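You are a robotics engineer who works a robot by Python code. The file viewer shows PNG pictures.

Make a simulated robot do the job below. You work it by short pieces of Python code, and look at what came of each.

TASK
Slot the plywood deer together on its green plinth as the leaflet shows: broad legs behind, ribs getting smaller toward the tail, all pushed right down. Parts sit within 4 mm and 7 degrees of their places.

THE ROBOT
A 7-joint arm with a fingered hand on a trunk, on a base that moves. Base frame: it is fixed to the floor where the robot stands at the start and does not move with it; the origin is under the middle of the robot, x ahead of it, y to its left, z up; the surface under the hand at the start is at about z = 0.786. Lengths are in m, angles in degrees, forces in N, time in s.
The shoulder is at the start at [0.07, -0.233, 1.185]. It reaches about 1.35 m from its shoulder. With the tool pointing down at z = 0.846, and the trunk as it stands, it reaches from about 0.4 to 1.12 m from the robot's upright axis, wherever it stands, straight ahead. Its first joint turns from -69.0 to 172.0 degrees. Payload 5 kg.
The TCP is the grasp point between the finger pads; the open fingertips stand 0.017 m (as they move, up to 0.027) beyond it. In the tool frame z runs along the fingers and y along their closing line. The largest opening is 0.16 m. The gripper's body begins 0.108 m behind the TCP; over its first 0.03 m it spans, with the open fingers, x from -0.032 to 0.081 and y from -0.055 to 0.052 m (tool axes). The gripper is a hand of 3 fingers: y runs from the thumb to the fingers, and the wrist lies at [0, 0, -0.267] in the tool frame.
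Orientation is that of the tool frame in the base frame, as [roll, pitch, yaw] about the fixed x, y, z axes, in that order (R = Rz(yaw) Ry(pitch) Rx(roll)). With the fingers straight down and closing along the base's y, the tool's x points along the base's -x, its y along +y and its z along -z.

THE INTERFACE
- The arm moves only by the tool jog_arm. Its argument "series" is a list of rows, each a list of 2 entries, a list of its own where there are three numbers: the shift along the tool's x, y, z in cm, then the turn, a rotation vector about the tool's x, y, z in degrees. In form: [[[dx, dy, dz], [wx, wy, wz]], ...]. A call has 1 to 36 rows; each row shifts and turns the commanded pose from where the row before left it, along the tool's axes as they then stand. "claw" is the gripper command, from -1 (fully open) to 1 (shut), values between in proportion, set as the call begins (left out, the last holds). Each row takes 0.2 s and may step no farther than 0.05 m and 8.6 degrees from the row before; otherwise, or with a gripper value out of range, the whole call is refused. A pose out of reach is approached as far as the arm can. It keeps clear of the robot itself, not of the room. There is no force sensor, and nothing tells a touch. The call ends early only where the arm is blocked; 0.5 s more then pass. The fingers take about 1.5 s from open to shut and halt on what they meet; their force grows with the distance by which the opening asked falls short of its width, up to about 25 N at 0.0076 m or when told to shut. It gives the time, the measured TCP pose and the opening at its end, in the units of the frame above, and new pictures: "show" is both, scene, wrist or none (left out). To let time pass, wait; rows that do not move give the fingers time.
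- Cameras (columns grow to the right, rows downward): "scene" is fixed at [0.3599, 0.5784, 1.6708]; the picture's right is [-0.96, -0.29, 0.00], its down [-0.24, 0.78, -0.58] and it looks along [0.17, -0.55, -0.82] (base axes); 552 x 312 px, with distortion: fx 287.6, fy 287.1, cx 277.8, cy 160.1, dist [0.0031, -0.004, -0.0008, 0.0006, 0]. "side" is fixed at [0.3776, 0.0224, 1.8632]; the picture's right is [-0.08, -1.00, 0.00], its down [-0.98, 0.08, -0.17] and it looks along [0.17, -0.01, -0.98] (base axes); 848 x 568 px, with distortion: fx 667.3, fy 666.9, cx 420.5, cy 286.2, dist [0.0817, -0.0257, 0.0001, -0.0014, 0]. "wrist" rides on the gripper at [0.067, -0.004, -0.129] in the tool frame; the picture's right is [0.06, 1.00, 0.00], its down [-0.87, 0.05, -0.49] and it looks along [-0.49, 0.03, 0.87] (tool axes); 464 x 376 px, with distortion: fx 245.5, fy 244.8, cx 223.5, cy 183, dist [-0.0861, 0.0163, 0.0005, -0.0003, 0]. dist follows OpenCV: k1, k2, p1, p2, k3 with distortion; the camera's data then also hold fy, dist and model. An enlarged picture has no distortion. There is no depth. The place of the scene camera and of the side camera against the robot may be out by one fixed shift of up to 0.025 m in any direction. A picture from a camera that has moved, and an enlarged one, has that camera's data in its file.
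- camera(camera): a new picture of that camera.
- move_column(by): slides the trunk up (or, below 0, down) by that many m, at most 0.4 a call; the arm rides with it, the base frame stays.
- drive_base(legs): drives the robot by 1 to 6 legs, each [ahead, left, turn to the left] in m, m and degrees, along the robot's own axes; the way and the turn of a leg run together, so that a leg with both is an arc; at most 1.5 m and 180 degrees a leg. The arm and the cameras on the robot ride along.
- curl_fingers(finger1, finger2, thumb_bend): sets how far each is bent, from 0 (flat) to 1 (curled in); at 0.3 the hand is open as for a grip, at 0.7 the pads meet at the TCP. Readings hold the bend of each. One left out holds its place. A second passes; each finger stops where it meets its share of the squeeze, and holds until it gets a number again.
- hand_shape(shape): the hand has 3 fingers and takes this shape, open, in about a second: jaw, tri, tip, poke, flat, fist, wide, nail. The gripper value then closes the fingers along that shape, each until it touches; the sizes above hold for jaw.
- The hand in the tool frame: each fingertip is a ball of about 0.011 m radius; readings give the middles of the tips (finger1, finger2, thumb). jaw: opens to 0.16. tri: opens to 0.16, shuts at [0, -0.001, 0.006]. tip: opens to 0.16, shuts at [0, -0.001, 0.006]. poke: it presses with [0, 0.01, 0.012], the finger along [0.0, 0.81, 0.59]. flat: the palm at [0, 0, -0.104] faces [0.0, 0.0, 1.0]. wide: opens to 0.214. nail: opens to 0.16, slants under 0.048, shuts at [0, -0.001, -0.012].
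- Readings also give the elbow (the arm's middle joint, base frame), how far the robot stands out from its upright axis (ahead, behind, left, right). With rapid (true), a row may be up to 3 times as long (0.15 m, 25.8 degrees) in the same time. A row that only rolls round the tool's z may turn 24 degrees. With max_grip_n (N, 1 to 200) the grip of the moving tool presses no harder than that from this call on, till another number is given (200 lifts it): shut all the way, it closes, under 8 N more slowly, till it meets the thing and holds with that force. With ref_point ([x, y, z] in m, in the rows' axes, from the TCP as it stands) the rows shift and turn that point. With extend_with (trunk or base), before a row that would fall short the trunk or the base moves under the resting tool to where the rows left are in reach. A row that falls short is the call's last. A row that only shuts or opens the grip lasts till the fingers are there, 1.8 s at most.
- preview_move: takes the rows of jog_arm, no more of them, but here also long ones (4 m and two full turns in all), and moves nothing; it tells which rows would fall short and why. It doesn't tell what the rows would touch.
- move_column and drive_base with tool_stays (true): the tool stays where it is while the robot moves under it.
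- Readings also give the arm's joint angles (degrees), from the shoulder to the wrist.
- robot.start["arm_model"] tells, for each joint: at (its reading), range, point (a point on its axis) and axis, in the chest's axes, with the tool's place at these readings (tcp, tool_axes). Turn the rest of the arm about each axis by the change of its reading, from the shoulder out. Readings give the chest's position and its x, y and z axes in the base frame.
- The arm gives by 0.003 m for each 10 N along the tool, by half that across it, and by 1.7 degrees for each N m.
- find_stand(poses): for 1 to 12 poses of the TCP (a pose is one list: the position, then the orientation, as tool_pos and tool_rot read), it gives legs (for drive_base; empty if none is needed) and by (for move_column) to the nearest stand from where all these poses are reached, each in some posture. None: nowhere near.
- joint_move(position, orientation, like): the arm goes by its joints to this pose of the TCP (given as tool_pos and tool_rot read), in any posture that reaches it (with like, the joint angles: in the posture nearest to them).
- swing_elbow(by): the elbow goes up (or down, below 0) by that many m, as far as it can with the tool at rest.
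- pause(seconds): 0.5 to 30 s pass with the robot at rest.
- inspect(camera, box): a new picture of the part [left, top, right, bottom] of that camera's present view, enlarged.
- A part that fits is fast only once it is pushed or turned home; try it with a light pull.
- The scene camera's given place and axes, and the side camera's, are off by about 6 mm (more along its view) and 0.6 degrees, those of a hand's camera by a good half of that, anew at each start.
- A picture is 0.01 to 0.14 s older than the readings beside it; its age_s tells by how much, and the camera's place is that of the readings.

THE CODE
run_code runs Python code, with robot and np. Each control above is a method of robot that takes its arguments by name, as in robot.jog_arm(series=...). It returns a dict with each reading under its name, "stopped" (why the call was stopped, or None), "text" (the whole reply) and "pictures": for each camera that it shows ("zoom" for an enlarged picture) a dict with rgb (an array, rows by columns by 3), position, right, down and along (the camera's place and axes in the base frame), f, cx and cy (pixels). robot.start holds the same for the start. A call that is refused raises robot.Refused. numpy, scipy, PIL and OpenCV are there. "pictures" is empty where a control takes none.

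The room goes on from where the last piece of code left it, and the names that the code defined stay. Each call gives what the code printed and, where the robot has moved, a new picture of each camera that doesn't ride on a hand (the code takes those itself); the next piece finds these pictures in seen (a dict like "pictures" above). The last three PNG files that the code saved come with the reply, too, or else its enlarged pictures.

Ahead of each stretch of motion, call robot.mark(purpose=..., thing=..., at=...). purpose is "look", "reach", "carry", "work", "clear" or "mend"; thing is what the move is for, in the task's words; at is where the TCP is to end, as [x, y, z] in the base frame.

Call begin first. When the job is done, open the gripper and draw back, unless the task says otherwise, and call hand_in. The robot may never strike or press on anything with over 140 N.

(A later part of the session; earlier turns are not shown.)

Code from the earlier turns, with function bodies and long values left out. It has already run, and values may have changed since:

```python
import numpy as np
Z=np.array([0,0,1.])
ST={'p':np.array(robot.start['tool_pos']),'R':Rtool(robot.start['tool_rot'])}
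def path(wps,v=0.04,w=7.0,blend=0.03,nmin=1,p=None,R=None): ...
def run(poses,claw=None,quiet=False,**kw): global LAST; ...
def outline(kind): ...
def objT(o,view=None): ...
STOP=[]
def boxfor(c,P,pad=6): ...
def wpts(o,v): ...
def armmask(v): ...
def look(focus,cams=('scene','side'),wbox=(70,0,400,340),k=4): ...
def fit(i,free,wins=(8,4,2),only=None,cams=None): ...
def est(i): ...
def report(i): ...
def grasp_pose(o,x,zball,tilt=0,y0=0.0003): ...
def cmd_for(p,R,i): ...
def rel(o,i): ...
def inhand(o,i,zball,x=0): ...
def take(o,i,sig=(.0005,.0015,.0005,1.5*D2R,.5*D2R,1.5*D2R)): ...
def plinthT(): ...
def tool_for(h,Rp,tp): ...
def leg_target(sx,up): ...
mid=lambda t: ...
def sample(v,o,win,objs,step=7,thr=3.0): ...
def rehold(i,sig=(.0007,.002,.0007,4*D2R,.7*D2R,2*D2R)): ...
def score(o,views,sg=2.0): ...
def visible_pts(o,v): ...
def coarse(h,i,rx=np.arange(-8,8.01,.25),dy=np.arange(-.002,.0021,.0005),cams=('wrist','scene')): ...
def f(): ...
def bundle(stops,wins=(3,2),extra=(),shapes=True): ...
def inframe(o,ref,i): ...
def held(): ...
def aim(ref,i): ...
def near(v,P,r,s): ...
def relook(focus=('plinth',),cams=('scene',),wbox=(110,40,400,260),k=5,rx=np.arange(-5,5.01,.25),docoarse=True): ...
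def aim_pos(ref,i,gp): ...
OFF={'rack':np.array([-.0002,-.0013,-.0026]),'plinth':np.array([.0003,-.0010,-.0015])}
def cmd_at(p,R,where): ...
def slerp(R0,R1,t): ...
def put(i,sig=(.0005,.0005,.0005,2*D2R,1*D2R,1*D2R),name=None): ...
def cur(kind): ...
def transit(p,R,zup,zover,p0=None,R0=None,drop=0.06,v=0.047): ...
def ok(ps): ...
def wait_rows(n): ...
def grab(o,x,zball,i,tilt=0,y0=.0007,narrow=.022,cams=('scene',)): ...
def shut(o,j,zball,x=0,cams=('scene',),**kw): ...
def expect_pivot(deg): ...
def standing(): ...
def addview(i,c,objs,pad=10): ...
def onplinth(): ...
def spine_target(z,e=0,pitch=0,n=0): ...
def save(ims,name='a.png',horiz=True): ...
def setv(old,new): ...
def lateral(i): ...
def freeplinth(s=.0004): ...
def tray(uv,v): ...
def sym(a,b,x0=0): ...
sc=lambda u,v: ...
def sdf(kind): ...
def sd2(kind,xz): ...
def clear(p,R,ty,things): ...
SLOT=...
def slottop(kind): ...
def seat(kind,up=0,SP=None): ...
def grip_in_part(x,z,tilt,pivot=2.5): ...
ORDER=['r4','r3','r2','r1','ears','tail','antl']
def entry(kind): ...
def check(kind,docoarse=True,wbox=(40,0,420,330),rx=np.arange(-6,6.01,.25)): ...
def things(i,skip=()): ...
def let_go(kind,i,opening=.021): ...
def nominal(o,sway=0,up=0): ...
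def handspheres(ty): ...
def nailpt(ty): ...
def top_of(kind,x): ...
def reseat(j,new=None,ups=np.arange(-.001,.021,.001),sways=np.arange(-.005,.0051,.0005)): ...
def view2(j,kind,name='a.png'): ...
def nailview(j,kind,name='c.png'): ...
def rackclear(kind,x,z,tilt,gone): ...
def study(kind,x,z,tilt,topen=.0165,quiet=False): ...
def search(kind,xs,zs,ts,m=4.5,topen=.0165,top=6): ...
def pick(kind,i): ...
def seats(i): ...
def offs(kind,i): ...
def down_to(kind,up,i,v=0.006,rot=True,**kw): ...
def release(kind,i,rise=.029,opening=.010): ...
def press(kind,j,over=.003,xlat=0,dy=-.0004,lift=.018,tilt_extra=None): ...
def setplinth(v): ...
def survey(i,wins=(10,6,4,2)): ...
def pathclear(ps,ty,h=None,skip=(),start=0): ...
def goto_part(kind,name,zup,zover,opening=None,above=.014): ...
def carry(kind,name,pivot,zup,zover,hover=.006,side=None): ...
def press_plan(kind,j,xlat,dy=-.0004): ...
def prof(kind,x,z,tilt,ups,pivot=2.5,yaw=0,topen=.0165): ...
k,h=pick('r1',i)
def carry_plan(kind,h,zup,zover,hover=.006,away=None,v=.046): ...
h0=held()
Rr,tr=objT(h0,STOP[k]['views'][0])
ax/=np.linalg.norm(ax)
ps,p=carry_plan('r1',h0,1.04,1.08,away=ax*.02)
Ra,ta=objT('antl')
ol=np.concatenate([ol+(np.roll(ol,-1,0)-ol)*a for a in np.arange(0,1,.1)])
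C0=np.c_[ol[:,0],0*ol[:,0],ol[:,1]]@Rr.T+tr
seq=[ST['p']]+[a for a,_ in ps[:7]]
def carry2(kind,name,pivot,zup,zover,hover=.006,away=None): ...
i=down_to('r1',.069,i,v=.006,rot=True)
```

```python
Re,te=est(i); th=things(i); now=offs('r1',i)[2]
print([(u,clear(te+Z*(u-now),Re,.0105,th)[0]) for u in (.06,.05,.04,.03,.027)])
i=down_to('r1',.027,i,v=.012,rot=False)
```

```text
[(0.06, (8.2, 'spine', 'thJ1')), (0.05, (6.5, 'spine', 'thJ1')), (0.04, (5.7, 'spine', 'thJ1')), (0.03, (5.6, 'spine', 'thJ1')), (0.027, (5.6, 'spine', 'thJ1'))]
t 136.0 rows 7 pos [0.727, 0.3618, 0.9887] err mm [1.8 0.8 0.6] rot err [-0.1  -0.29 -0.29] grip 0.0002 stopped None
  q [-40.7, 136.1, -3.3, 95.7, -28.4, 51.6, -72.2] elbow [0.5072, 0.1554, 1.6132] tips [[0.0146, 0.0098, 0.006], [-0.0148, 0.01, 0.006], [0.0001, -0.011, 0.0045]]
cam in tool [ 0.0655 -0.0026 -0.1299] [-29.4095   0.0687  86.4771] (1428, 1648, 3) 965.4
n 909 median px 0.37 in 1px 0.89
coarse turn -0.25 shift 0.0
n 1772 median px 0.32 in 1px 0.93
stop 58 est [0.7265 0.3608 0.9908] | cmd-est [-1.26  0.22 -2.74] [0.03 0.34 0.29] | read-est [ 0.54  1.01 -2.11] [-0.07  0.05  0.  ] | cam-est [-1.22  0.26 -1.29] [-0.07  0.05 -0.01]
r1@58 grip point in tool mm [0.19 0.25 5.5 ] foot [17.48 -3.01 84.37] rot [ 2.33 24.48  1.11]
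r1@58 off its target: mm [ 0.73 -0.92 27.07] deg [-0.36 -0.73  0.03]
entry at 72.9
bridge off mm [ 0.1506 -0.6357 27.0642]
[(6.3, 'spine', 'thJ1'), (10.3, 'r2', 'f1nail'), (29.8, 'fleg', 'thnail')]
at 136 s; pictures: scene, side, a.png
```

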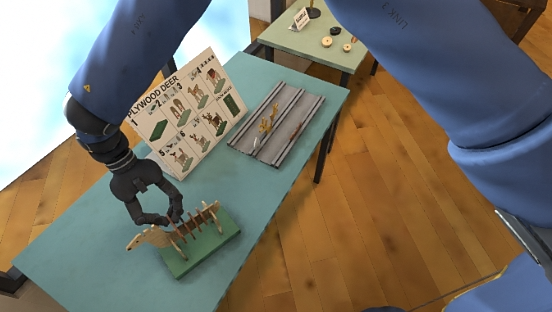

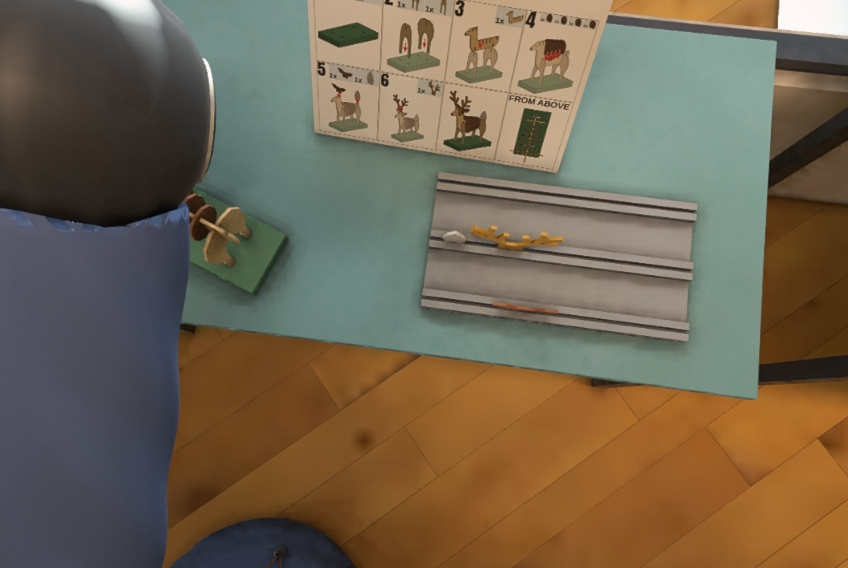

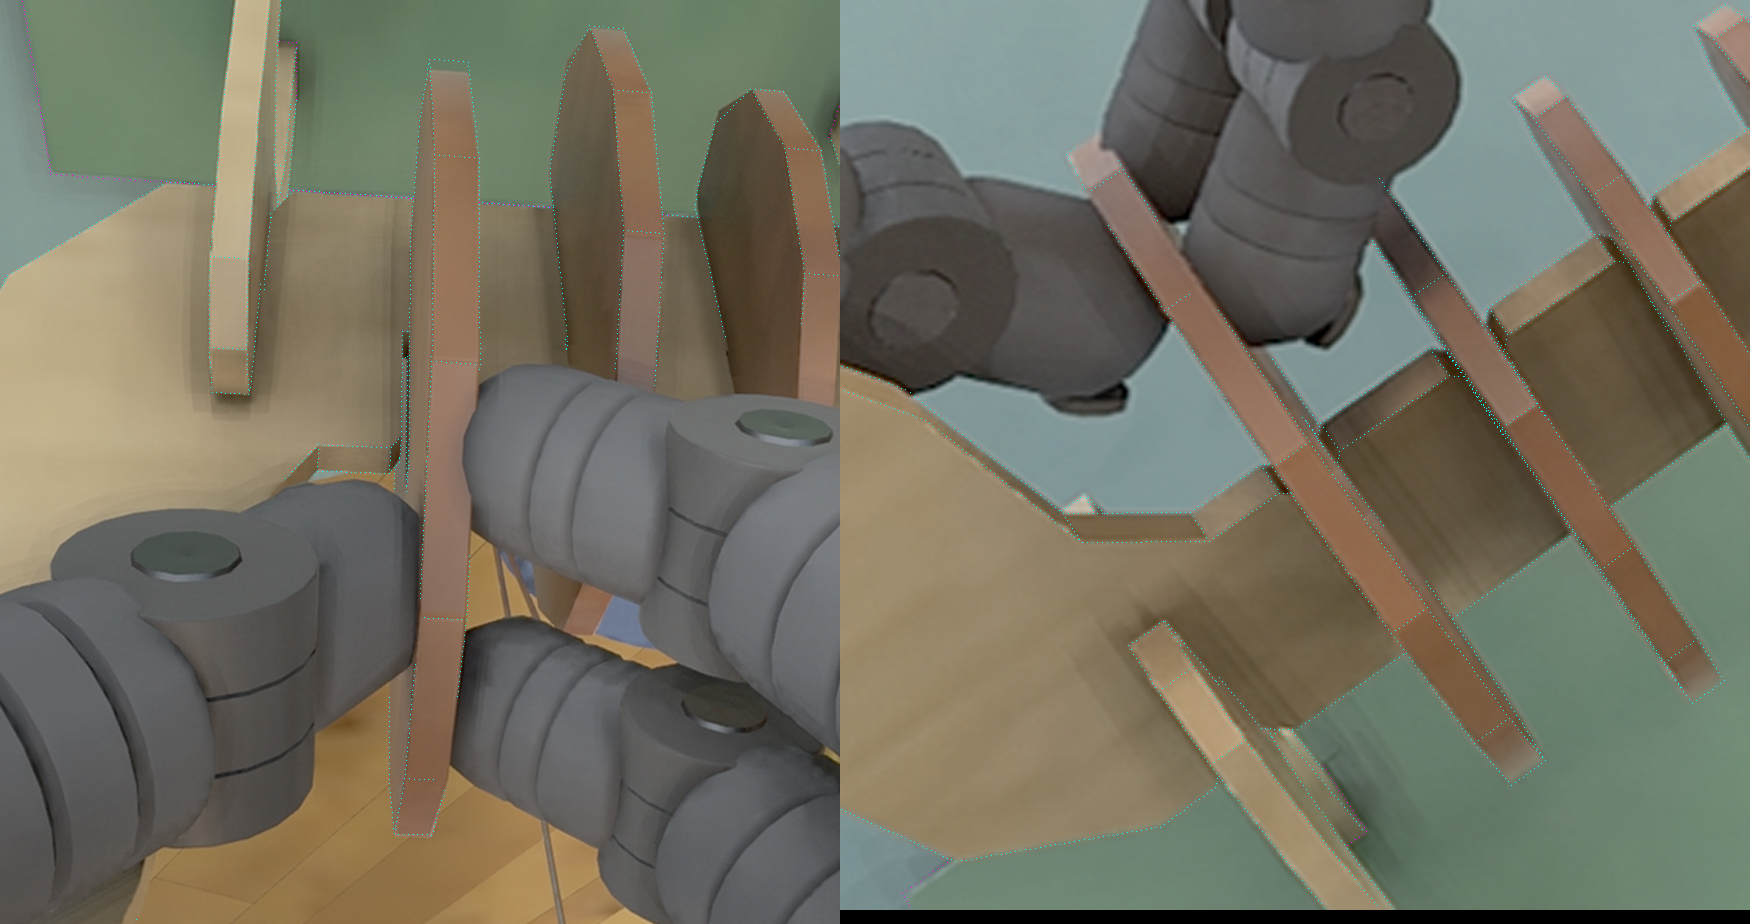

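```python
i=down_to('r1',.019,i,v=.007,rot=False)
Re,te=est(i); th=things(i)
for r in (0,.004,.008,.012,.016,.02): print(r,clear(te+Z*r,Re,.0165,th)[:2])
```

```text
t 136.8 rows 2 pos [0.7254, 0.3626, 0.9812] err mm [0.  1.  1.2] rot err [-0.1  -0.29 -0.29] grip 0.0002 stopped None
  q [-41.6, 135.9, -2.9, 95.6, -28.1, 51.1, -72.1] elbow [0.513, 0.1584, 1.6099] tips [[0.0146, 0.0098, 0.006], [-0.0148, 0.01, 0.006], [0.0001, -0.011, 0.0045]]
cam in tool [ 0.0673 -0.0026 -0.1293] [-29.3573  -0.0444  86.5146] (1428, 1648, 3) 965.4
n 884 median px 0.34 in 1px 0.88
coarse turn 0.0 shift 0.0
n 1730 median px 0.34 in 1px 0.92
stop 59 est [0.7266 0.3614 0.9819] | cmd-est [-1.2   0.19 -1.85] [-0.01  0.29  0.35] | read-est [-1.2   1.16 -0.65] [-0.11  0.    0.06] | cam-est [-1.55 -0.17 -1.25] [-0.06 -0.09 -0.02]
r1@59 grip point in tool mm [0.04 0.24 5.75] foot [17.32 -3.03 84.62] rot [ 2.34 24.48  1.12]
r1@59 off its target: mm [ 0.18 -0.25 17.96] deg [-0.35 -0.67 -0.05]
entry at 72.9
bridge off mm [-0.3508  0.0284 17.9533]
[(4.3, 'r2', 'f1nail'), (6.1, 'spine', 'thJ1'), (21.3, 'fleg', 'thnail')]
0 [(1.0, 'r2', 'f1nail'), (3.7, 'spine', 'thnail')]
0.004 [(3.8, 'r2', 'f1nail'), (4.5, 'spine', 'thnail')]
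0.008 [(4.7, 'spine', 'thnail'), (6.6, 'r2', 'f1nail')]
0.012 [(4.9, 'spine', 'thnail'), (9.6, 'r2', 'f1nail')]
0.016 [(5.2, 'spine', 'thnail'), (12.9, 'r2', 'f1nail')]
0.02 [(5.4, 'spine', 'thnail'), (16.3, 'r2', 'f1nail')]
at 137 s; pictures: scene, side, a.png
```

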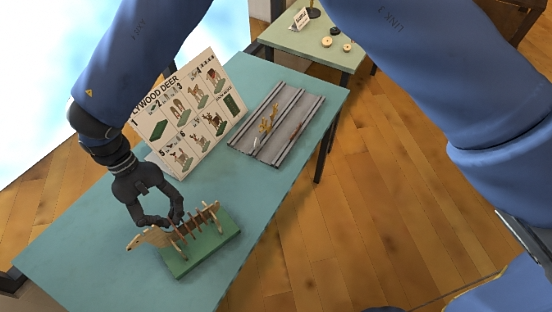

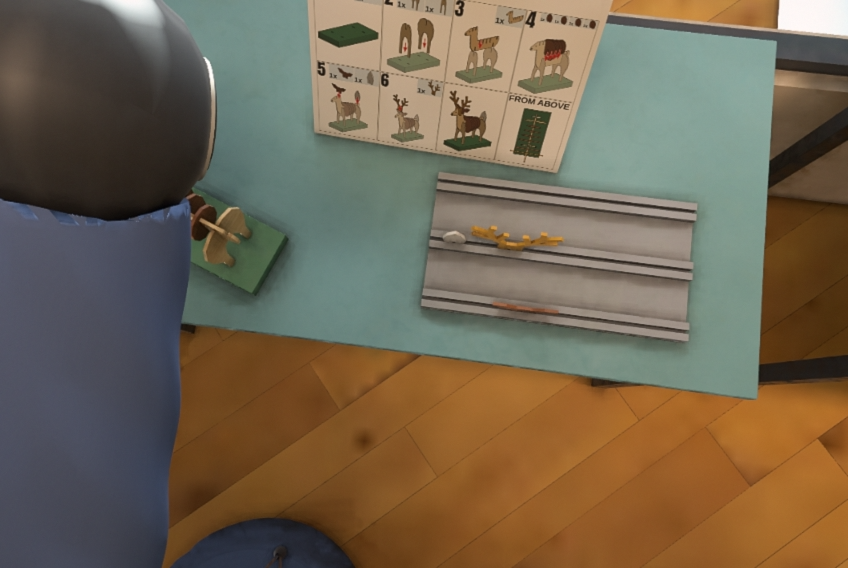

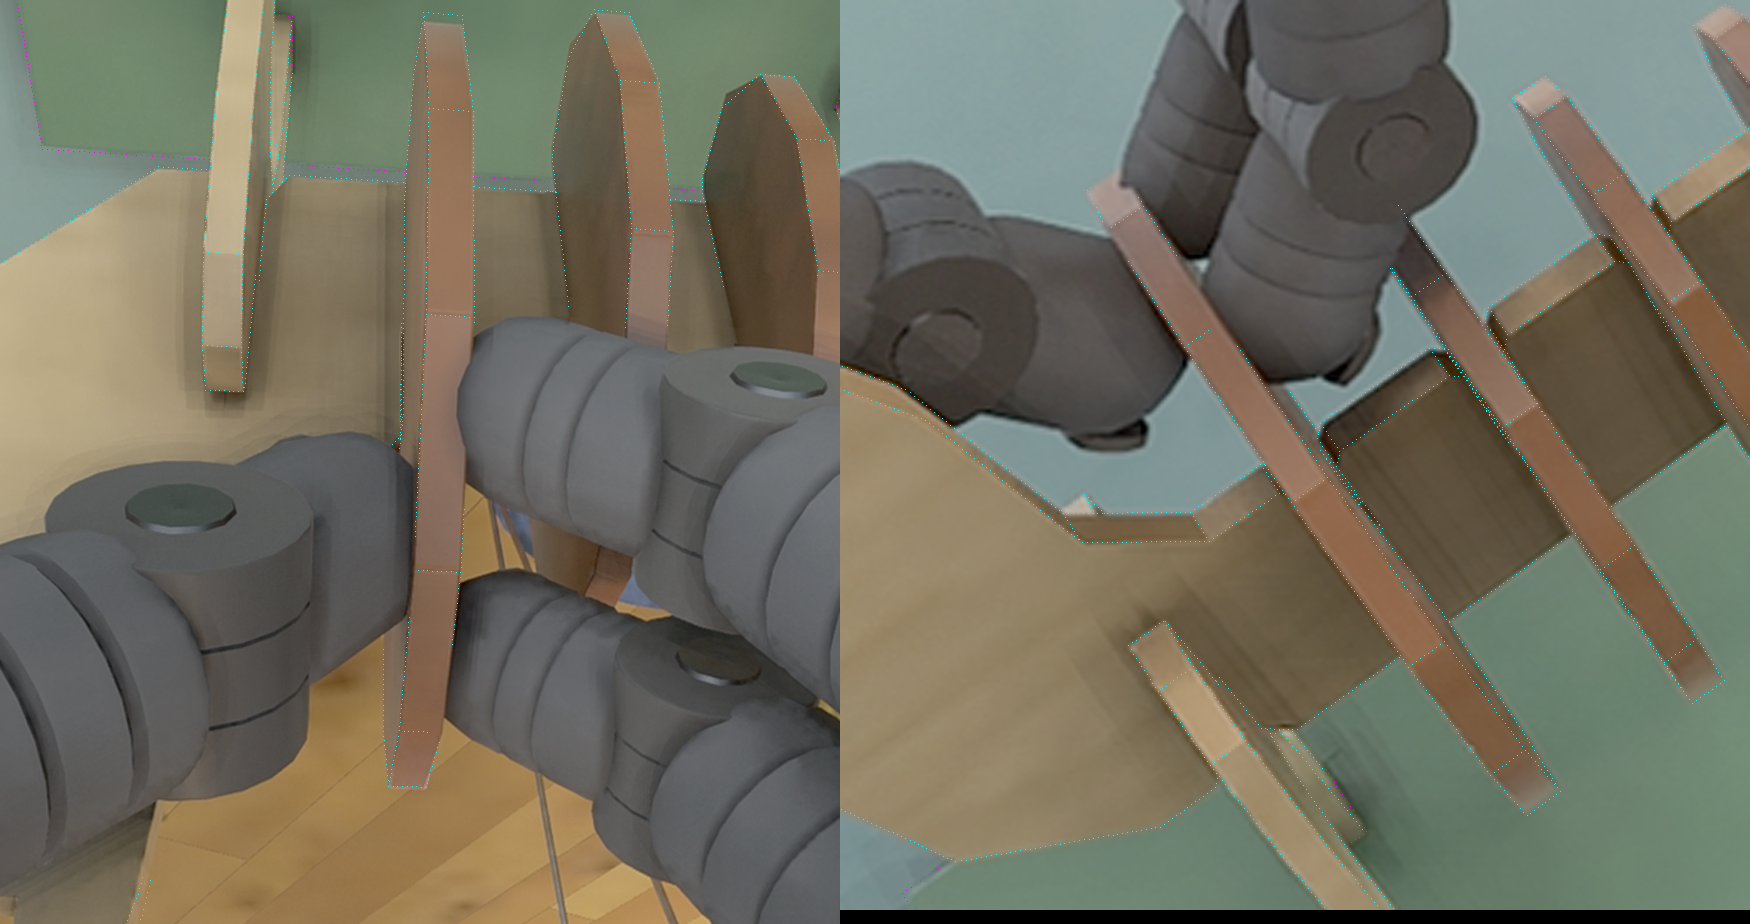

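```python
robot.mark(purpose='clear',thing='largest rib',at=[float(a) for a in ST['p']+Z*.014])
j=release('r1',i,rise=.014,opening=.009)
for xl in (-.004,0,.004,.008,.012): press_plan('r1',j,xl)
```

```text
t 138.7 rows 4 pos [0.7247, 0.3615, 0.9976] err mm [-0.7 -0.1  3.6] rot err [-0.02 -0.34 -0.33] grip 0.0085 stopped None
  q [-40.1, 136.3, -3.4, 95.9, -28.6, 51.8, -72.1] elbow [0.5078, 0.1588, 1.6204] tips [[0.0148, 0.0149, 0.0069], [-0.0146, 0.0146, 0.0053], [-0.0001, -0.016, 0.0044]]
cam in tool [ 0.0675 -0.0045 -0.1293] [-29.3518  -0.0145  86.4272] (1428, 1648, 3) 965.4
sway mm -0.0
n 939 median px 0.44 in 1px 0.8
n 1588 median px 0.25 in 1px 0.9
height mm 1.0 [1787, 1873, 1925, 1916, 1874, 1833, 1788, 1737, 1674, 1619, 1558, 1496, 1441, 1396, 1371, 1317, 1289, 1254, 1234, 1211, 1192, 1165]
n 1795 median px 0.24 in 1px 0.9
stop 60 est [0.7254 0.3618 0.9961] | cmd-est [ 0.   -0.13 -2.05] [0.2  0.64 0.38] | read-est [-0.7  -0.26  1.55] [0.18 0.3  0.05] | cam-est [-0.   -0.14  0.73] [0.24 0.21 0.06]
   fleg@p11 [ 61.74   0.23 -17.35] [ -0.08   0.14 -89.99]
   rleg@p19 [-62.34  -0.65 -17.48] [ -0.05  -0.23 -89.96]
   r1@p59 [35.5  -0.21 72.41] [ -0.03  -0.11 -89.58]
   r2@p50 [11.73  0.14 76.72] [ -0.12   0.01 -90.19]
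   r3@p42 [-12.27   0.12  82.42] [  0.03   0.08 -89.97]
   r4@p33 [-36.23   0.26  87.87] [ -0.08   0.33 -89.93]
   spine@p26 [-0.31 -0.01 87.52] [   0.03   -0.16 -179.93]
r1@p59 off its target: mm [ 0.23 -0.16  0.57] deg [ 0.13 -0.08  0.35]
xlat -0.004 shift [-21.2  -9.3  -0. ] touch at -2.6 [(-0.1, 'r1', 'thnail'), (4.1, 'spine', 'thL1'), (8.6, 'r2', 'f1nail'), (12.8, 'r3', 'f1nail')]
xlat 0 shift [-17.9 -11.5  -0. ] touch at -3.6 [(-0.1, 'r1', 'thnail'), (6.8, 'spine', 'thJ2'), (8.6, 'r2', 'f1nail'), (12.8, 'r3', 'f1nail')]
xlat 0.004 shift [-14.5 -13.6  -0. ] touch at -4.6 [(-0.1, 'r1', 'thnail'), (8.4, 'spine', 'thJ1'), (8.8, 'r2', 'f1nail'), (13.3, 'r3', 'f1nail')]
xlat 0.008 shift [-11.1 -15.7  -0. ] touch at -5.6 [(-0.1, 'r1', 'thnail'), (9.2, 'r2', 'f1nail'), (10.6, 'spine', 'thJ1'), (13.8, 'r3', 'f1nail')]
xlat 0.012 shift [ -7.7 -17.9  -0. ] touch at -6.6 [(-0.1, 'r1', 'thnail'), (9.6, 'r2', 'f1nail'), (13.4, 'spine', 'thJ1'), (14.4, 'r3', 'f1nail')]
at 139 s; pictures: scene, side, b.png
```

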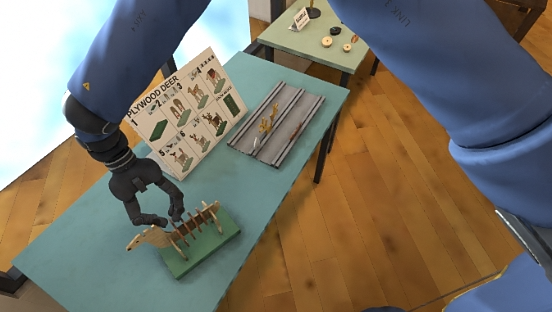

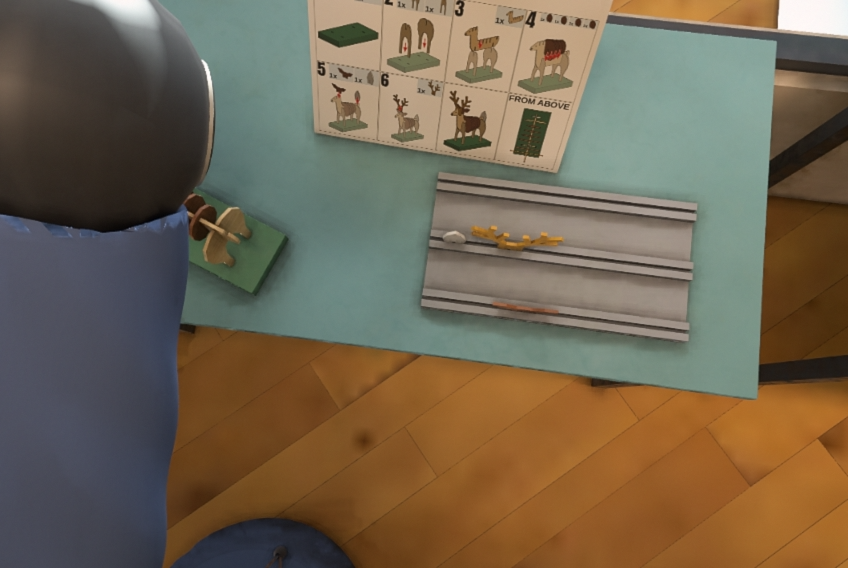

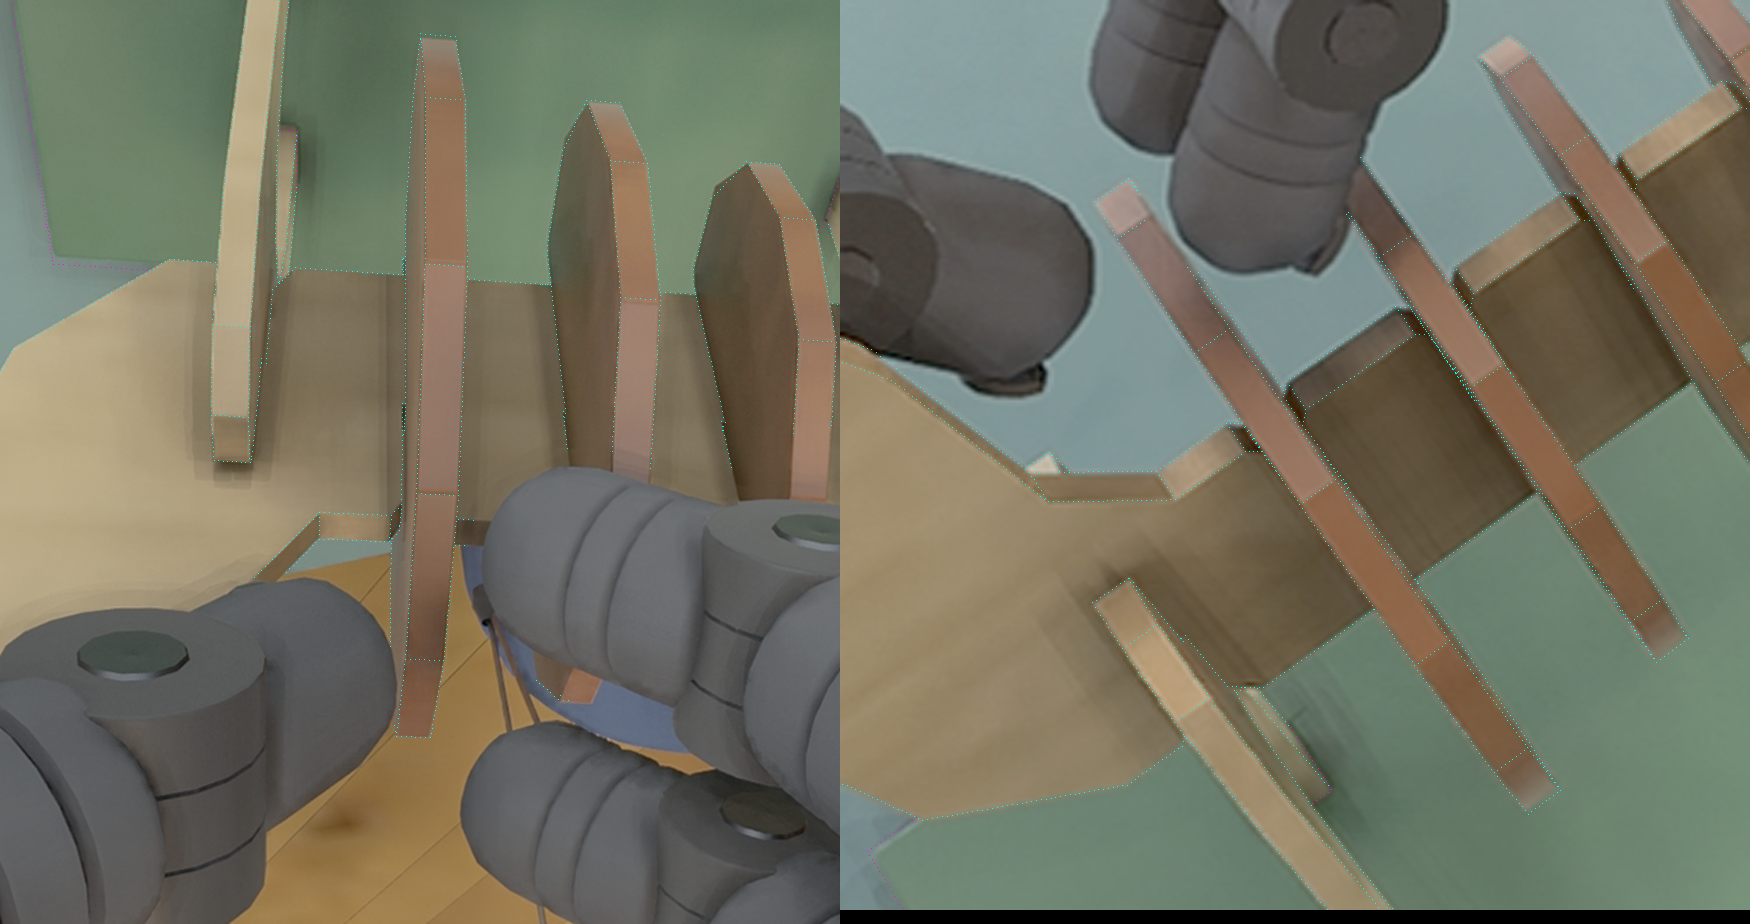

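```python
k=press('r1',j,xlat=.002)
print(SLOT); print((outline('spine')*1000).round(1).tolist()); print((outline('ears')*1000).round(1).tolist()); print((outline('tail')*1000).round(1).tolist())
```

```text
shift [-16.1659 -12.5377  -0.    ] touch at -4.0 [(0.0, 'r1', 'thnail'), (7.4, 'spine', 'thJ1'), (8.6, 'r2', 'f1nail')]
t 140.8 rows 8 pos [0.7101, 0.3498, 1.0075] err mm [0.9 0.7 2.5] rot err [-0.02 -0.34 -0.33] grip 0.0085 stopped None
  q [-37.1, 135.9, -5.4, 98.4, -29.2, 51.3, -72.6] elbow [0.4956, 0.1443, 1.6336] tips [[0.0148, 0.0149, 0.0069], [-0.0146, 0.0146, 0.0053], [0.0001, -0.0171, 0.0052]]
cam in tool [ 0.0659 -0.0049 -0.1292] [-29.444   -0.0801  86.3892] (1428, 1648, 3) 965.4
sway mm -0.5
n 1029 median px 0.47 in 1px 0.79
n 1673 median px 0.25 in 1px 0.92
height mm 0.0 [1841, 1841, 1843, 1831, 1813, 1792, 1760, 1714, 1671, 1642, 1619, 1591, 1566, 1537, 1498]
n 1859 median px 0.25 in 1px 0.92
stop 61 est [0.7102 0.3496 1.0077] | cmd-est [-0.98 -0.54 -2.71] [0.15 0.65 0.38] | read-est [-0.12  0.17 -0.22] [0.14 0.32 0.05] | cam-est [-0.6   1.55 -0.25] [0.3  0.27 0.07]
   fleg@p11 [ 61.87  -0.07 -17.39] [  0.06   0.01 -90.  ]
   rleg@p19 [-62.37  -0.62 -17.47] [  0.02  -0.22 -89.96]
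   r1@p59 [35.37  0.65 72.12] [ -0.02   0.38 -89.6 ]
   r2@p50 [11.64  0.2  76.86] [ -0.02   0.02 -90.16]
   r3@p42 [-12.44   0.2   82.35] [  0.05   0.11 -90.  ]
   r4@p33 [-36.4    0.24  87.8 ] [ -0.02   0.23 -89.86]
   spine@p26 [-0.51  0.03 87.5 ] [   0.03   -0.19 -179.93]
r1@p59 off its target: mm [-0.58 -0.07  0.32] deg [0.17 0.42 0.34]
{'r1': (-0.036, 0.03, 0.0543), 'r2': (-0.012, 0.03, 0.0543), 'r3': (0.012, 0.03, 0.0542), 'r4': (0.036, 0.03, 0.0541), 'tail': (0.082, 0.0379, 0.054), 'ears': (-0.0798, 0.1185, 0.1346), 'antl': (-0.1008, 0.1166, 0.1347)}
[[-149.7, 105.7], [-145.7, 115.5], [-111.5, 134.7], [-104.9, 134.4], [-103.5, 132.2], [-103.5, 116.4], [-98.2, 116.8], [-98.1, 131.9], [-96.5, 134.4], [-84.0, 134.3], [-82.6, 132.7], [-82.4, 118.3], [-77.1, 118.3], [-77.0, 132.2], [-75.5, 134.4], [-69.7, 134.4], [-65.2, 117.8], [-61.1, 72.6], [-49.9, 54.3], [-40.1, 54.1], [-38.8, 51.8], [-38.7, 29.9], [-33.0, 30.1], [-33.0, 51.3], [-31.7, 54.2], [-16.1, 54.1], [-14.8, 51.7], [-14.7, 29.6], [-9.2, 30.1], [-9.0, 51.4], [-7.7, 54.1], [7.8, 54.0], [9.3, 51.6], [9.2, 29.8], [14.8, 29.8], [14.9, 50.8], [16.3, 54.1], [31.9, 54.0], [33.3, 51.7], [33.2, 29.8], [38.9, 29.9], [38.9, 50.8], [40.3, 54.0], [77.9, 53.9], [79.3, 51.7], [79.2, 37.5], [84.8, 38.0], [85.2, 52.7], [86.3, 53.9], [92.0, 53.9], [97.0, 38.4], [92.0, 13.5], [75.0, -3.0], [68.0, -3.0], [64.8, 3.5], [64.8, 22.0], [59.2, 22.0], [59.2, 3.5], [56.0, -3.0], [-56.0, -3.0], [-59.2, 3.5], [-59.1, 22.4], [-65.0, 22.3], [-64.8, 3.5], [-68.0, -3.0], [-76.0, -3.0], [-96.0, 22.5], [-108.1, 96.8], [-141.7, 97.8]]
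[[0.0, 33.5], [13.0, 31.4], [30.0, 40.3], [51.9, 39.4], [36.3, 17.9], [18.3, 15.7], [18.0, -2.5], [4.2, -2.5], [2.8, -0.5], [3.0, 13.9], [0.0, 13.8], [-3.0, 13.9], [-2.8, -0.5], [-4.2, -2.5], [-18.0, -2.5], [-18.3, 15.7], [-36.3, 17.9], [-51.9, 39.4], [-30.0, 40.3], [-13.0, 31.4]]
[[0.0, 67.1], [12.7, 49.9], [18.9, 28.0], [15.0, -2.5], [4.2, -2.5], [2.8, -0.5], [2.8, 15.6], [0.0, 15.6], [-2.8, 15.6], [-2.8, -0.5], [-4.2, -2.5], [-15.0, -2.5], [-18.9, 28.0], [-12.7, 49.9]]
at 141 s; pictures: scene, side, a.png
```

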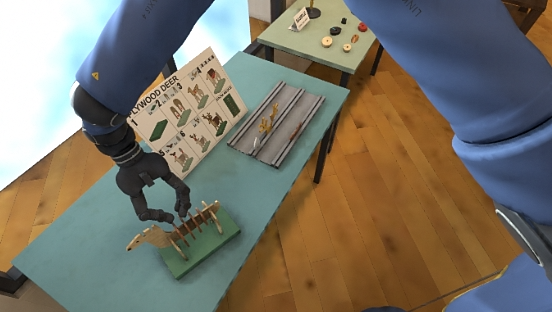

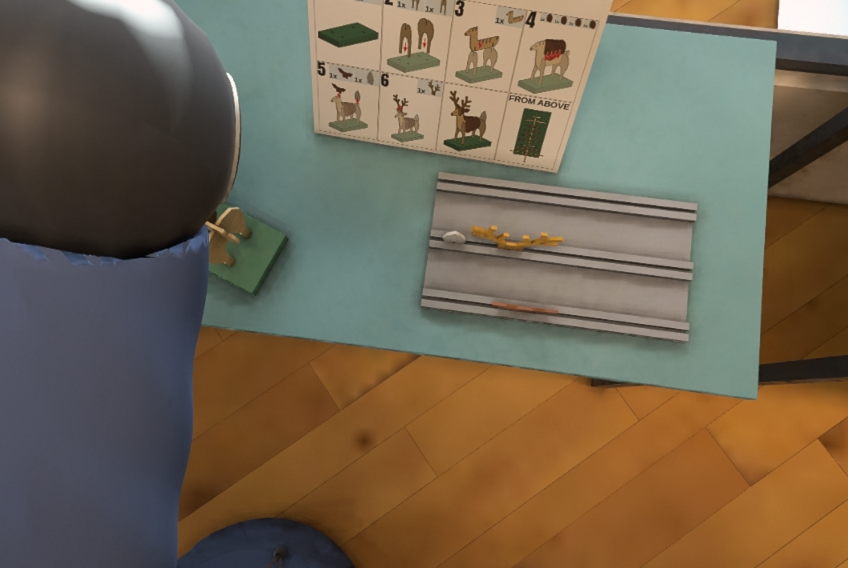

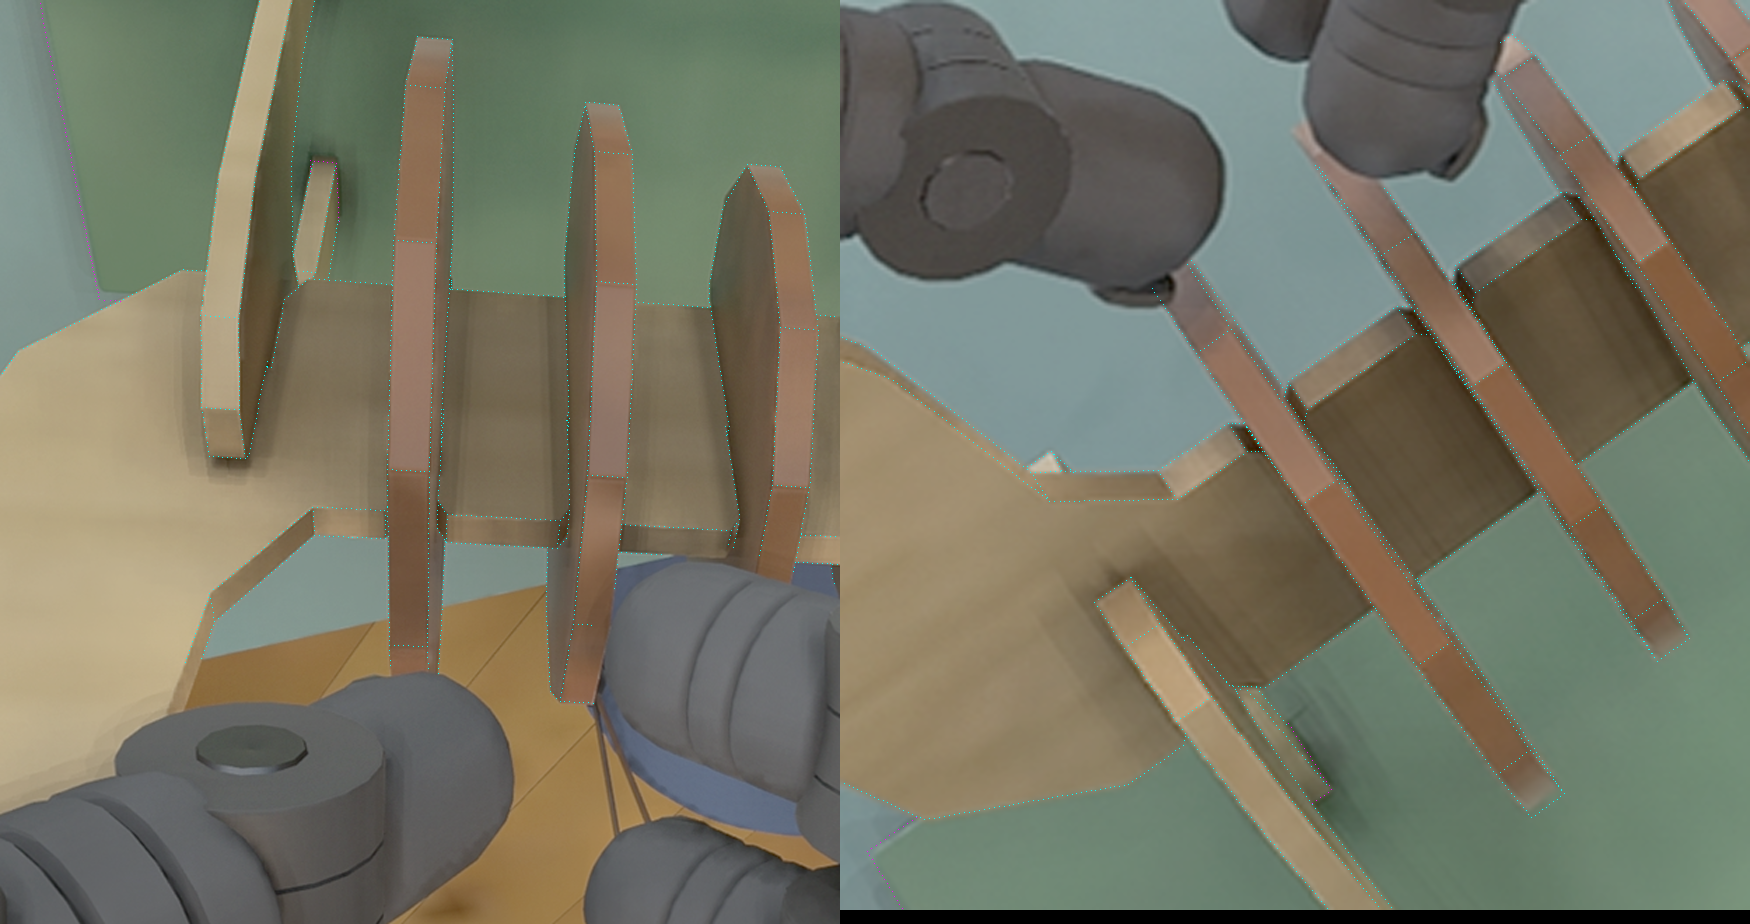

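```python
print(ORDER)
for g in ((.029,.032,16),(-.029,.032,-16)):
    print(study('ears',*g)); prof('ears',*g,(.02,.012,.006,.003,0),2.5,1.0)
search('ears',np.arange(-33,-8,1),np.arange(24,35,.75),(0,-5,-10,-14,-18,-22,-26),m=3.6,top=25)
```

```text
['r4', 'r3', 'r2', 'r1', 'ears', 'tail', 'antl']
(np.float64(16.1), 'ears', [29.0, 32.0, 16.0], 'inside', [4.2, 5.2, 5.9], 'short', np.float64(-0.0), (1.5, 'spine', 'f2L0'), 'rack', (0.8, 'rail', ''))
ears 0.029 0.032 16 pivot 2.5 inside [4.2 5.2 5.9]
   0.02 [(10.8, 'spine', 'f2nail'), (38.1, 'r1', 'f2L2')] | open [(12.3, 'spine', 'f2L0tip'), (38.2, 'r1', 'f2L2')]
   0.012 [(5.4, 'spine', 'f2L0tip'), (38.1, 'r1', 'f2L2')] | open [(6.7, 'spine', 'f2L0tip'), (38.2, 'r1', 'f2L2')]
   0.006 [(2.6, 'spine', 'f2L0tip'), (38.1, 'r1', 'f2L2')] | open [(4.0, 'spine', 'f2L0tip'), (38.2, 'r1', 'f2L2')]
   0.003 [(2.1, 'spine', 'f2L0'), (38.1, 'r1', 'f2L2')] | open [(3.4, 'spine', 'f2L0tip'), (38.2, 'r1', 'f2L2')]
   0 [(1.8, 'spine', 'f2L0'), (38.1, 'r1', 'f2L2')] | open [(3.1, 'spine', 'f2L0tip'), (38.2, 'r1', 'f2L2')]
(np.float64(16.1), 'ears', [-29.0, 32.0, -16.0], 'inside', [5.1, 4.2, 5.9], 'short', np.float64(-0.0), (1.6, 'spine', 'f1L0'), 'rack', (0.8, 'rail', ''))
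ears -0.029 0.032 -16 pivot 2.5 inside [5.1 4.2 5.9]
   0.02 [(10.5, 'spine', 'f1nail'), (38.2, 'r1', 'f1L2')] | open [(11.7, 'spine', 'f1nail'), (38.2, 'r1', 'f1L2')]
   0.012 [(5.1, 'spine', 'f1L0tip'), (38.2, 'r1', 'f1L2')] | open [(6.1, 'spine', 'f1L0tip'), (38.2, 'r1', 'f1L2')]
   0.006 [(2.3, 'spine', 'f1L0tip'), (38.2, 'r1', 'f1L2')] | open [(3.3, 'spine', 'f1L0tip'), (38.2, 'r1', 'f1L2')]
   0.003 [(1.6, 'spine', 'f1L0'), (38.2, 'r1', 'f1L2')] | open [(2.8, 'spine', 'f1L0tip'), (38.2, 'r1', 'f1L2')]
   0 [(1.3, 'spine', 'f1L0'), (38.2, 'r1', 'f1L2')] | open [(2.5, 'spine', 'f1L0tip'), (38.2, 'r1', 'f1L2')]
16.1 ears [-29.0, 32.2, -14.0] inside [4.4, 3.9, 5.7] short -0.0 (1.5, 'spine', 'f1L0') rack (1.6, 'rail', '')
16.1 ears [-29.0, 33.0, -14.0] inside [3.7, 4.2, 5.0] short -0.0 (1.6, 'spine', 'f1L0') rack (2.3, 'rail', '')
16.1 ears [-29.0, 32.2, -18.0] inside [5.4, 4.0, 5.6] short -0.0 (1.7, 'spine', 'f1L0') rack (0.6, 'rail', '')
16.1 ears [-30.0, 32.2, -18.0] inside [5.8, 3.9, 6.1] short -0.0 (2.6, 'spine', 'f1L0') rack (0.6, 'rail', '')
12.1 ears [-28.0, 32.2, -14.0] inside [4.1, 4.8, 5.2] short 4.0 (0.9, 'spine', 'f1L0tip') rack (1.6, 'rail', '')
12.1 ears [-28.0, 32.2, -18.0] inside [5.1, 4.2, 5.2] short 4.0 (0.9, 'spine', 'f1L0') rack (0.6, 'rail', '')
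11.1 ears [-28.0, 31.5, -10.0] inside [3.8, 3.6, 5.9] short 5.0 (0.9, 'spine', 'f1L0tip') rack (1.9, 'rail', '')
11.1 ears [-28.0, 31.5, -14.0] inside [4.9, 4.3, 5.9] short 5.0 (0.9, 'spine', 'f1L0tip') rack (0.8, 'rail', '')
11.1 ears [-28.0, 30.8, -14.0] inside [5.6, 3.9, 6.5] short 5.0 (0.8, 'spine', 'f1L0tip') rack (0.1, 'rail', '')
9.1 ears [-27.0, 31.5, -10.0] inside [3.8, 4.4, 5.4] short 7.0 (0.6, 'spine', 'f1L0tip') rack (1.9, 'rail', '')
9.1 ears [-27.0, 32.2, -14.0] inside [4.1, 5.2, 4.7] short 7.0 (0.7, 'spine', 'f1L0tip') rack (1.6, 'rail', '')
9.1 ears [-27.0, 32.2, -18.0] inside [5.0, 4.2, 4.7] short 7.0 (0.6, 'spine', 'f1L0tip') rack (0.6, 'rail', '')
8.1 ears [-27.0, 30.8, -10.0] inside [4.6, 4.0, 6.0] short 8.0 (0.7, 'spine', 'f1L0tip') rack (1.2, 'rail', '')
8.1 ears [-27.0, 31.5, -14.0] inside [4.8, 5.1, 5.4] short 8.0 (0.8, 'spine', 'f1L0tip') rack (0.8, 'rail', '')
7.1 ears [-26.0, 31.5, -10.0] inside [3.9, 5.2, 4.9] short 9.0 (0.7, 'spine', 'f1L0tip') rack (1.9, 'rail', '')
7.1 ears [-27.0, 30.8, -14.0] inside [5.6, 4.7, 6.0] short 9.0 (0.9, 'spine', 'f1L0tip') rack (0.1, 'rail', '')
7.1 ears [-26.0, 32.2, -14.0] inside [4.1, 5.2, 4.2] short 9.0 (0.8, 'spine', 'f1L0tip') rack (1.6, 'rail', '')
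7.1 ears [-26.0, 32.2, -18.0] inside [5.1, 4.2, 4.2] short 9.0 (0.5, 'spine', 'f1L0tip') rack (0.6, 'rail', '')
6.1 ears [-25.0, 30.0, -5.0] inside [4.4, 4.3, 5.8] short 10.0 (0.3, 'spine', 'f1L0tip') rack (2.0, 'rail', '')
6.1 ears [-24.0, 30.8, -5.0] inside [3.7, 5.6, 4.7] short 10.0 (0.2, 'spine', 'f1L0tip') rack (2.7, 'rail', '')
6.1 ears [-25.0, 30.8, -5.0] inside [3.6, 4.8, 5.2] short 10.0 (0.8, 'spine', 'f1L0tip') rack (2.7, 'rail', '')
6.1 ears [-26.0, 30.8, -10.0] inside [4.7, 4.8, 5.6] short 10.0 (0.9, 'spine', 'f1L0tip') rack (1.2, 'rail', '')
6.1 ears [-26.0, 30.0, -10.0] inside [5.4, 4.3, 6.3] short 10.0 (0.4, 'spine', 'f1L0tip') rack (0.4, 'rail', '')
6.1 ears [-25.0, 31.5, -10.0] inside [4.1, 6.0, 4.5] short 10.0 (0.6, 'spine', 'f1L0tip') rack (1.9, 'rail', '')
6.1 ears [-26.0, 30.8, -14.0] inside [5.6, 5.5, 5.6] short 10.0 (0.5, 'spine', 'f1L0tip') rack (0.1, 'rail', '')
at 141 s; pictures: none, as the robot has not moved
```

```python
def inside(kind,x,z,tilt):
    Rg,tg=grip_in_part(x,z,tilt); tips=np.array([(.015,0,.006),(-.015,0,.006),(0,0,.0045)])@Rg.T+tg; return -sd2(kind,tips[:,[0,2]])*1000
def best(kind,xs,zs,ts,n=8,m=0):
    r=[(inside(kind,x/1000,z/1000,t).min(),x,z,t) for x in xs for z in zs for t in ts]; r.sort(reverse=True); return [a for a in r if a[0]>m][:n]
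for s in (1,-1):
    for a in best('ears',s*np.arange(28.5,31.1,.5),np.arange(31.5,34,.25),s*np.arange(12,21,1),n=8): print(round(a[0],1),study('ears',a[1]/1000,a[2]/1000,a[3]))
for s in (1,-1):
    for a in best('antl',s*np.arange(10,55,1),np.arange(45,105,1),np.arange(-30,31,3),n=8): print(round(a[0],1),study('antl',a[1]/1000,a[2]/1000,a[3]))
```

```text
4.7 (np.float64(16.1), 'ears', [28.5, 31.5, 18.0], 'inside', [4.7, 6.0, 6.1], 'short', np.float64(-0.0), (1.1, 'spine', 'f2L0'), 'rack', (-0.2, 'rail', ''))
4.7 (np.float64(16.1), 'ears', [28.5, 31.8, 17.0], 'inside', [4.7, 5.5, 5.9], 'short', np.float64(-0.0), (1.1, 'spine', 'f2L0'), 'rack', (0.3, 'rail', ''))
4.6 (np.float64(16.1), 'ears', [28.5, 32.0, 16.0], 'inside', [4.6, 5.0, 5.7], 'short', np.float64(-0.0), (1.0, 'spine', 'f2L0'), 'rack', (0.8, 'rail', ''))
4.6 (np.float64(16.1), 'ears', [28.5, 31.5, 17.0], 'inside', [4.6, 5.8, 6.2], 'short', np.float64(-0.0), (1.1, 'spine', 'f2L0'), 'rack', (0.0, 'rail', ''))
4.5 (np.float64(16.1), 'ears', [28.5, 31.5, 19.0], 'inside', [4.5, 6.3, 6.1], 'short', np.float64(-0.0), (1.2, 'spine', 'f2L0'), 'rack', (-0.4, 'rail', ''))
4.5 (np.float64(16.1), 'ears', [28.5, 31.8, 18.0], 'inside', [4.5, 5.8, 5.9], 'short', np.float64(-0.0), (1.1, 'spine', 'f2L0'), 'rack', (0.1, 'rail', ''))
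4.5 (np.float64(16.1), 'ears', [28.5, 32.0, 17.0], 'inside', [4.5, 5.3, 5.7], 'short', np.float64(-0.0), (1.1, 'spine', 'f2L0'), 'rack', (0.5, 'rail', ''))
4.5 (np.float64(16.1), 'ears', [28.5, 32.2, 16.0], 'inside', [4.5, 4.8, 5.5], 'short', np.float64(-0.0), (1.0, 'spine', 'f2L0'), 'rack', (1.1, 'rail', ''))
4.7 (np.float64(16.1), 'ears', [-28.5, 31.5, -18.0], 'inside', [6.0, 4.7, 6.1], 'short', np.float64(-0.0), (1.1, 'spine', 'f1L0'), 'rack', (-0.2, 'rail', ''))
4.6 (np.float64(16.1), 'ears', [-28.5, 31.8, -17.0], 'inside', [5.5, 4.6, 5.9], 'short', np.float64(-0.0), (1.1, 'spine', 'f1L0'), 'rack', (0.3, 'rail', ''))
4.6 (np.float64(16.1), 'ears', [-28.5, 32.0, -16.0], 'inside', [5.0, 4.6, 5.6], 'short', np.float64(-0.0), (1.1, 'spine', 'f1L0'), 'rack', (0.8, 'rail', ''))
4.6 (np.float64(16.1), 'ears', [-28.5, 31.5, -19.0], 'inside', [6.2, 4.6, 6.1], 'short', np.float64(-0.0), (1.2, 'spine', 'f1L0'), 'rack', (-0.4, 'rail', ''))
4.5 (np.float64(16.1), 'ears', [-28.5, 31.8, -18.0], 'inside', [5.7, 4.5, 5.9], 'short', np.float64(-0.0), (1.1, 'spine', 'f1L0'), 'rack', (0.1, 'rail', ''))
4.5 (np.float64(16.1), 'ears', [-28.5, 32.0, -17.0], 'inside', [5.2, 4.5, 5.6], 'short', np.float64(-0.0), (1.1, 'spine', 'f1L0'), 'rack', (0.5, 'rail', ''))
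4.5 (np.float64(16.1), 'ears', [-28.5, 32.2, -16.0], 'inside', [4.7, 4.5, 5.4], 'short', np.float64(-0.0), (1.1, 'spine', 'f1L0'), 'rack', (1.1, 'rail', ''))
4.5 (np.float64(16.1), 'ears', [-28.5, 31.5, -17.0], 'inside', [5.7, 4.5, 6.1], 'short', np.float64(-0.0), (1.1, 'spine', 'f1L0'), 'rack', (0.0, 'rail', ''))
4.4 (np.float64(16.1), 'antl', [39.0, 64.0, 27.0], 'inside', [4.5, 4.8, 4.2], 'short', np.float64(2.0), (0.8, 'ears', 'f2nail'), 'rack', (30.4, 'rail', ''))
4.2 (np.float64(16.1), 'antl', [38.0, 64.0, 27.0], 'inside', [4.2, 5.3, 4.3], 'short', np.float64(2.0), (0.9, 'ears', 'f2nail'), 'rack', (30.4, 'rail', ''))
4.2 (np.float64(16.1), 'antl', [37.0, 63.0, 27.0], 'inside', [4.3, 4.2, 4.9], 'short', np.float64(2.0), (0.8, 'ears', 'f2nail'), 'rack', (29.4, 'rail', ''))
4.2 (np.float64(18.1), 'antl', [35.0, 72.0, -9.0], 'inside', [4.5, 4.3, 4.4], 'short', np.float64(-0.0), (10.5, 'ears', 'f1nail'), 'rack', (42.7, 'rail', ''))
4.1 (np.float64(17.1), 'antl', [40.0, 65.0, 24.0], 'inside', [4.3, 5.2, 3.4], 'short', np.float64(1.0), (0.9, 'ears', 'f2nail'), 'rack', (32.0, 'rail', ''))
4.1 (np.float64(18.1), 'antl', [37.0, 65.0, 21.0], 'inside', [4.4, 4.2, 3.6], 'short', np.float64(-0.0), (2.2, 'ears', 'f2nail'), 'rack', (32.6, 'rail', ''))
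4.1 (np.float64(17.1), 'antl', [38.0, 64.0, 24.0], 'inside', [4.1, 5.0, 4.3], 'short', np.float64(1.0), (0.9, 'ears', 'f2nail'), 'rack', (31.0, 'rail', ''))
4.1 (np.float64(18.1), 'antl', [37.0, 64.0, 24.0], 'inside', [4.4, 4.1, 4.6], 'short', np.float64(-0.0), (1.1, 'ears', 'f2nail'), 'rack', (31.0, 'rail', ''))
4.4 (np.float64(16.1), 'antl', [-39.0, 64.0, -27.0], 'inside', [4.7, 4.5, 4.2], 'short', np.float64(2.0), (0.8, 'ears', 'f1nail'), 'rack', (30.4, 'rail', ''))
4.2 (np.float64(18.1), 'antl', [-35.0, 72.0, 9.0], 'inside', [4.4, 4.5, 4.4], 'short', np.float64(-0.0), (10.5, 'ears', 'f2nail'), 'rack', (42.7, 'rail', ''))
4.2 (np.float64(16.1), 'antl', [-38.0, 64.0, -27.0], 'inside', [5.2, 4.2, 4.3], 'short', np.float64(2.0), (0.9, 'ears', 'f1nail'), 'rack', (30.4, 'rail', ''))
4.2 (np.float64(16.1), 'antl', [-37.0, 63.0, -27.0], 'inside', [4.2, 4.3, 4.9], 'short', np.float64(2.0), (0.8, 'ears', 'f1nail'), 'rack', (29.4, 'rail', ''))
4.1 (np.float64(18.1), 'antl', [-40.0, 65.0, -24.0], 'inside', [5.2, 4.3, 3.4], 'short', np.float64(-0.0), (1.0, 'ears', 'f1nail'), 'rack', (32.0, 'rail', ''))
4.1 (np.float64(18.1), 'antl', [-37.0, 65.0, -21.0], 'inside', [4.2, 4.4, 3.6], 'short', np.float64(-0.0), (2.3, 'ears', 'f1nail'), 'rack', (32.6, 'rail', ''))
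4.1 (np.float64(17.1), 'antl', [-38.0, 64.0, -24.0], 'inside', [5.0, 4.1, 4.3], 'short', np.float64(1.0), (0.9, 'ears', 'f1nail'), 'rack', (31.0, 'rail', ''))
4.1 (np.float64(18.1), 'antl', [-37.0, 64.0, -24.0], 'inside', [4.1, 4.4, 4.6], 'short', np.float64(-0.0), (1.1, 'ears', 'f1nail'), 'rack', (31.0, 'rail', ''))
at 141 s; pictures: none, as the robot has not moved
```

```python
from PIL import Image, ImageDraw
import cv2
def simview(kind,g,up,ty=.0105):
    Rp,tp=seat(kind,up); Rg,tg=grip_in_part(*g); p=tp+Rp@tg; R=Rp@Rg; S,N=handspheres(ty); C=p+S[:,:3]@R.T
    C=np.r_[C,[p+R@np.array([0,0,-z]) for z in np.arange(.13,.30,.02)]]; rad=np.r_[S[:,3],[.042]*9]
    out=[]
    for cam in (np.array([.3599,.5784,1.6708]),p+R@np.array([.067,-.004,-.129])):
        tgt=seat(kind)[1]+Z*(slottop(kind)+.016); al=(tgt-cam)/np.linalg.norm(tgt-cam); r=np.cross(al,Rp[:,0]); r/=np.linalg.norm(r); dn=np.cross(al,r); D=np.linalg.norm(tgt-cam); f=D*3500
        pr=lambda P:((P-cam)@r/((P-cam)@al)*f+220,(P-cam)@dn/((P-cam)@al)*f+300)
        im=Image.new('RGB',(440,600),'white'); d=ImageDraw.Draw(im)
        for k_,(Ro,to),col in [('spine',objT(cur('spine')),'tan'),(kind,(Rp,tp),'red')]:
            ol=outline(k_)
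            for y in(-.00245,.00245): d.line([pr(to+Ro@np.array([a,y,b])) for a,b in np.r_[ol,ol[:1]]],fill=col,width=2)
        for c,ra in zip(C,rad):
            dep=(c-cam)@al
            if dep<ra+.01 or np.linalg.norm(c-cam)<.05: continue
            u,v=pr(c); rr=ra/dep*f; d.ellipse([u-rr,v-rr,u+rr,v+rr],fill='gray')
        out.append(np.array(im))
    return out
save(simview('ears',(.0294,.0322,15),.036)+simview('ears',(-.0294,.0322,-15),.036))
```

```text
at 141 s; pictures: a.png
```

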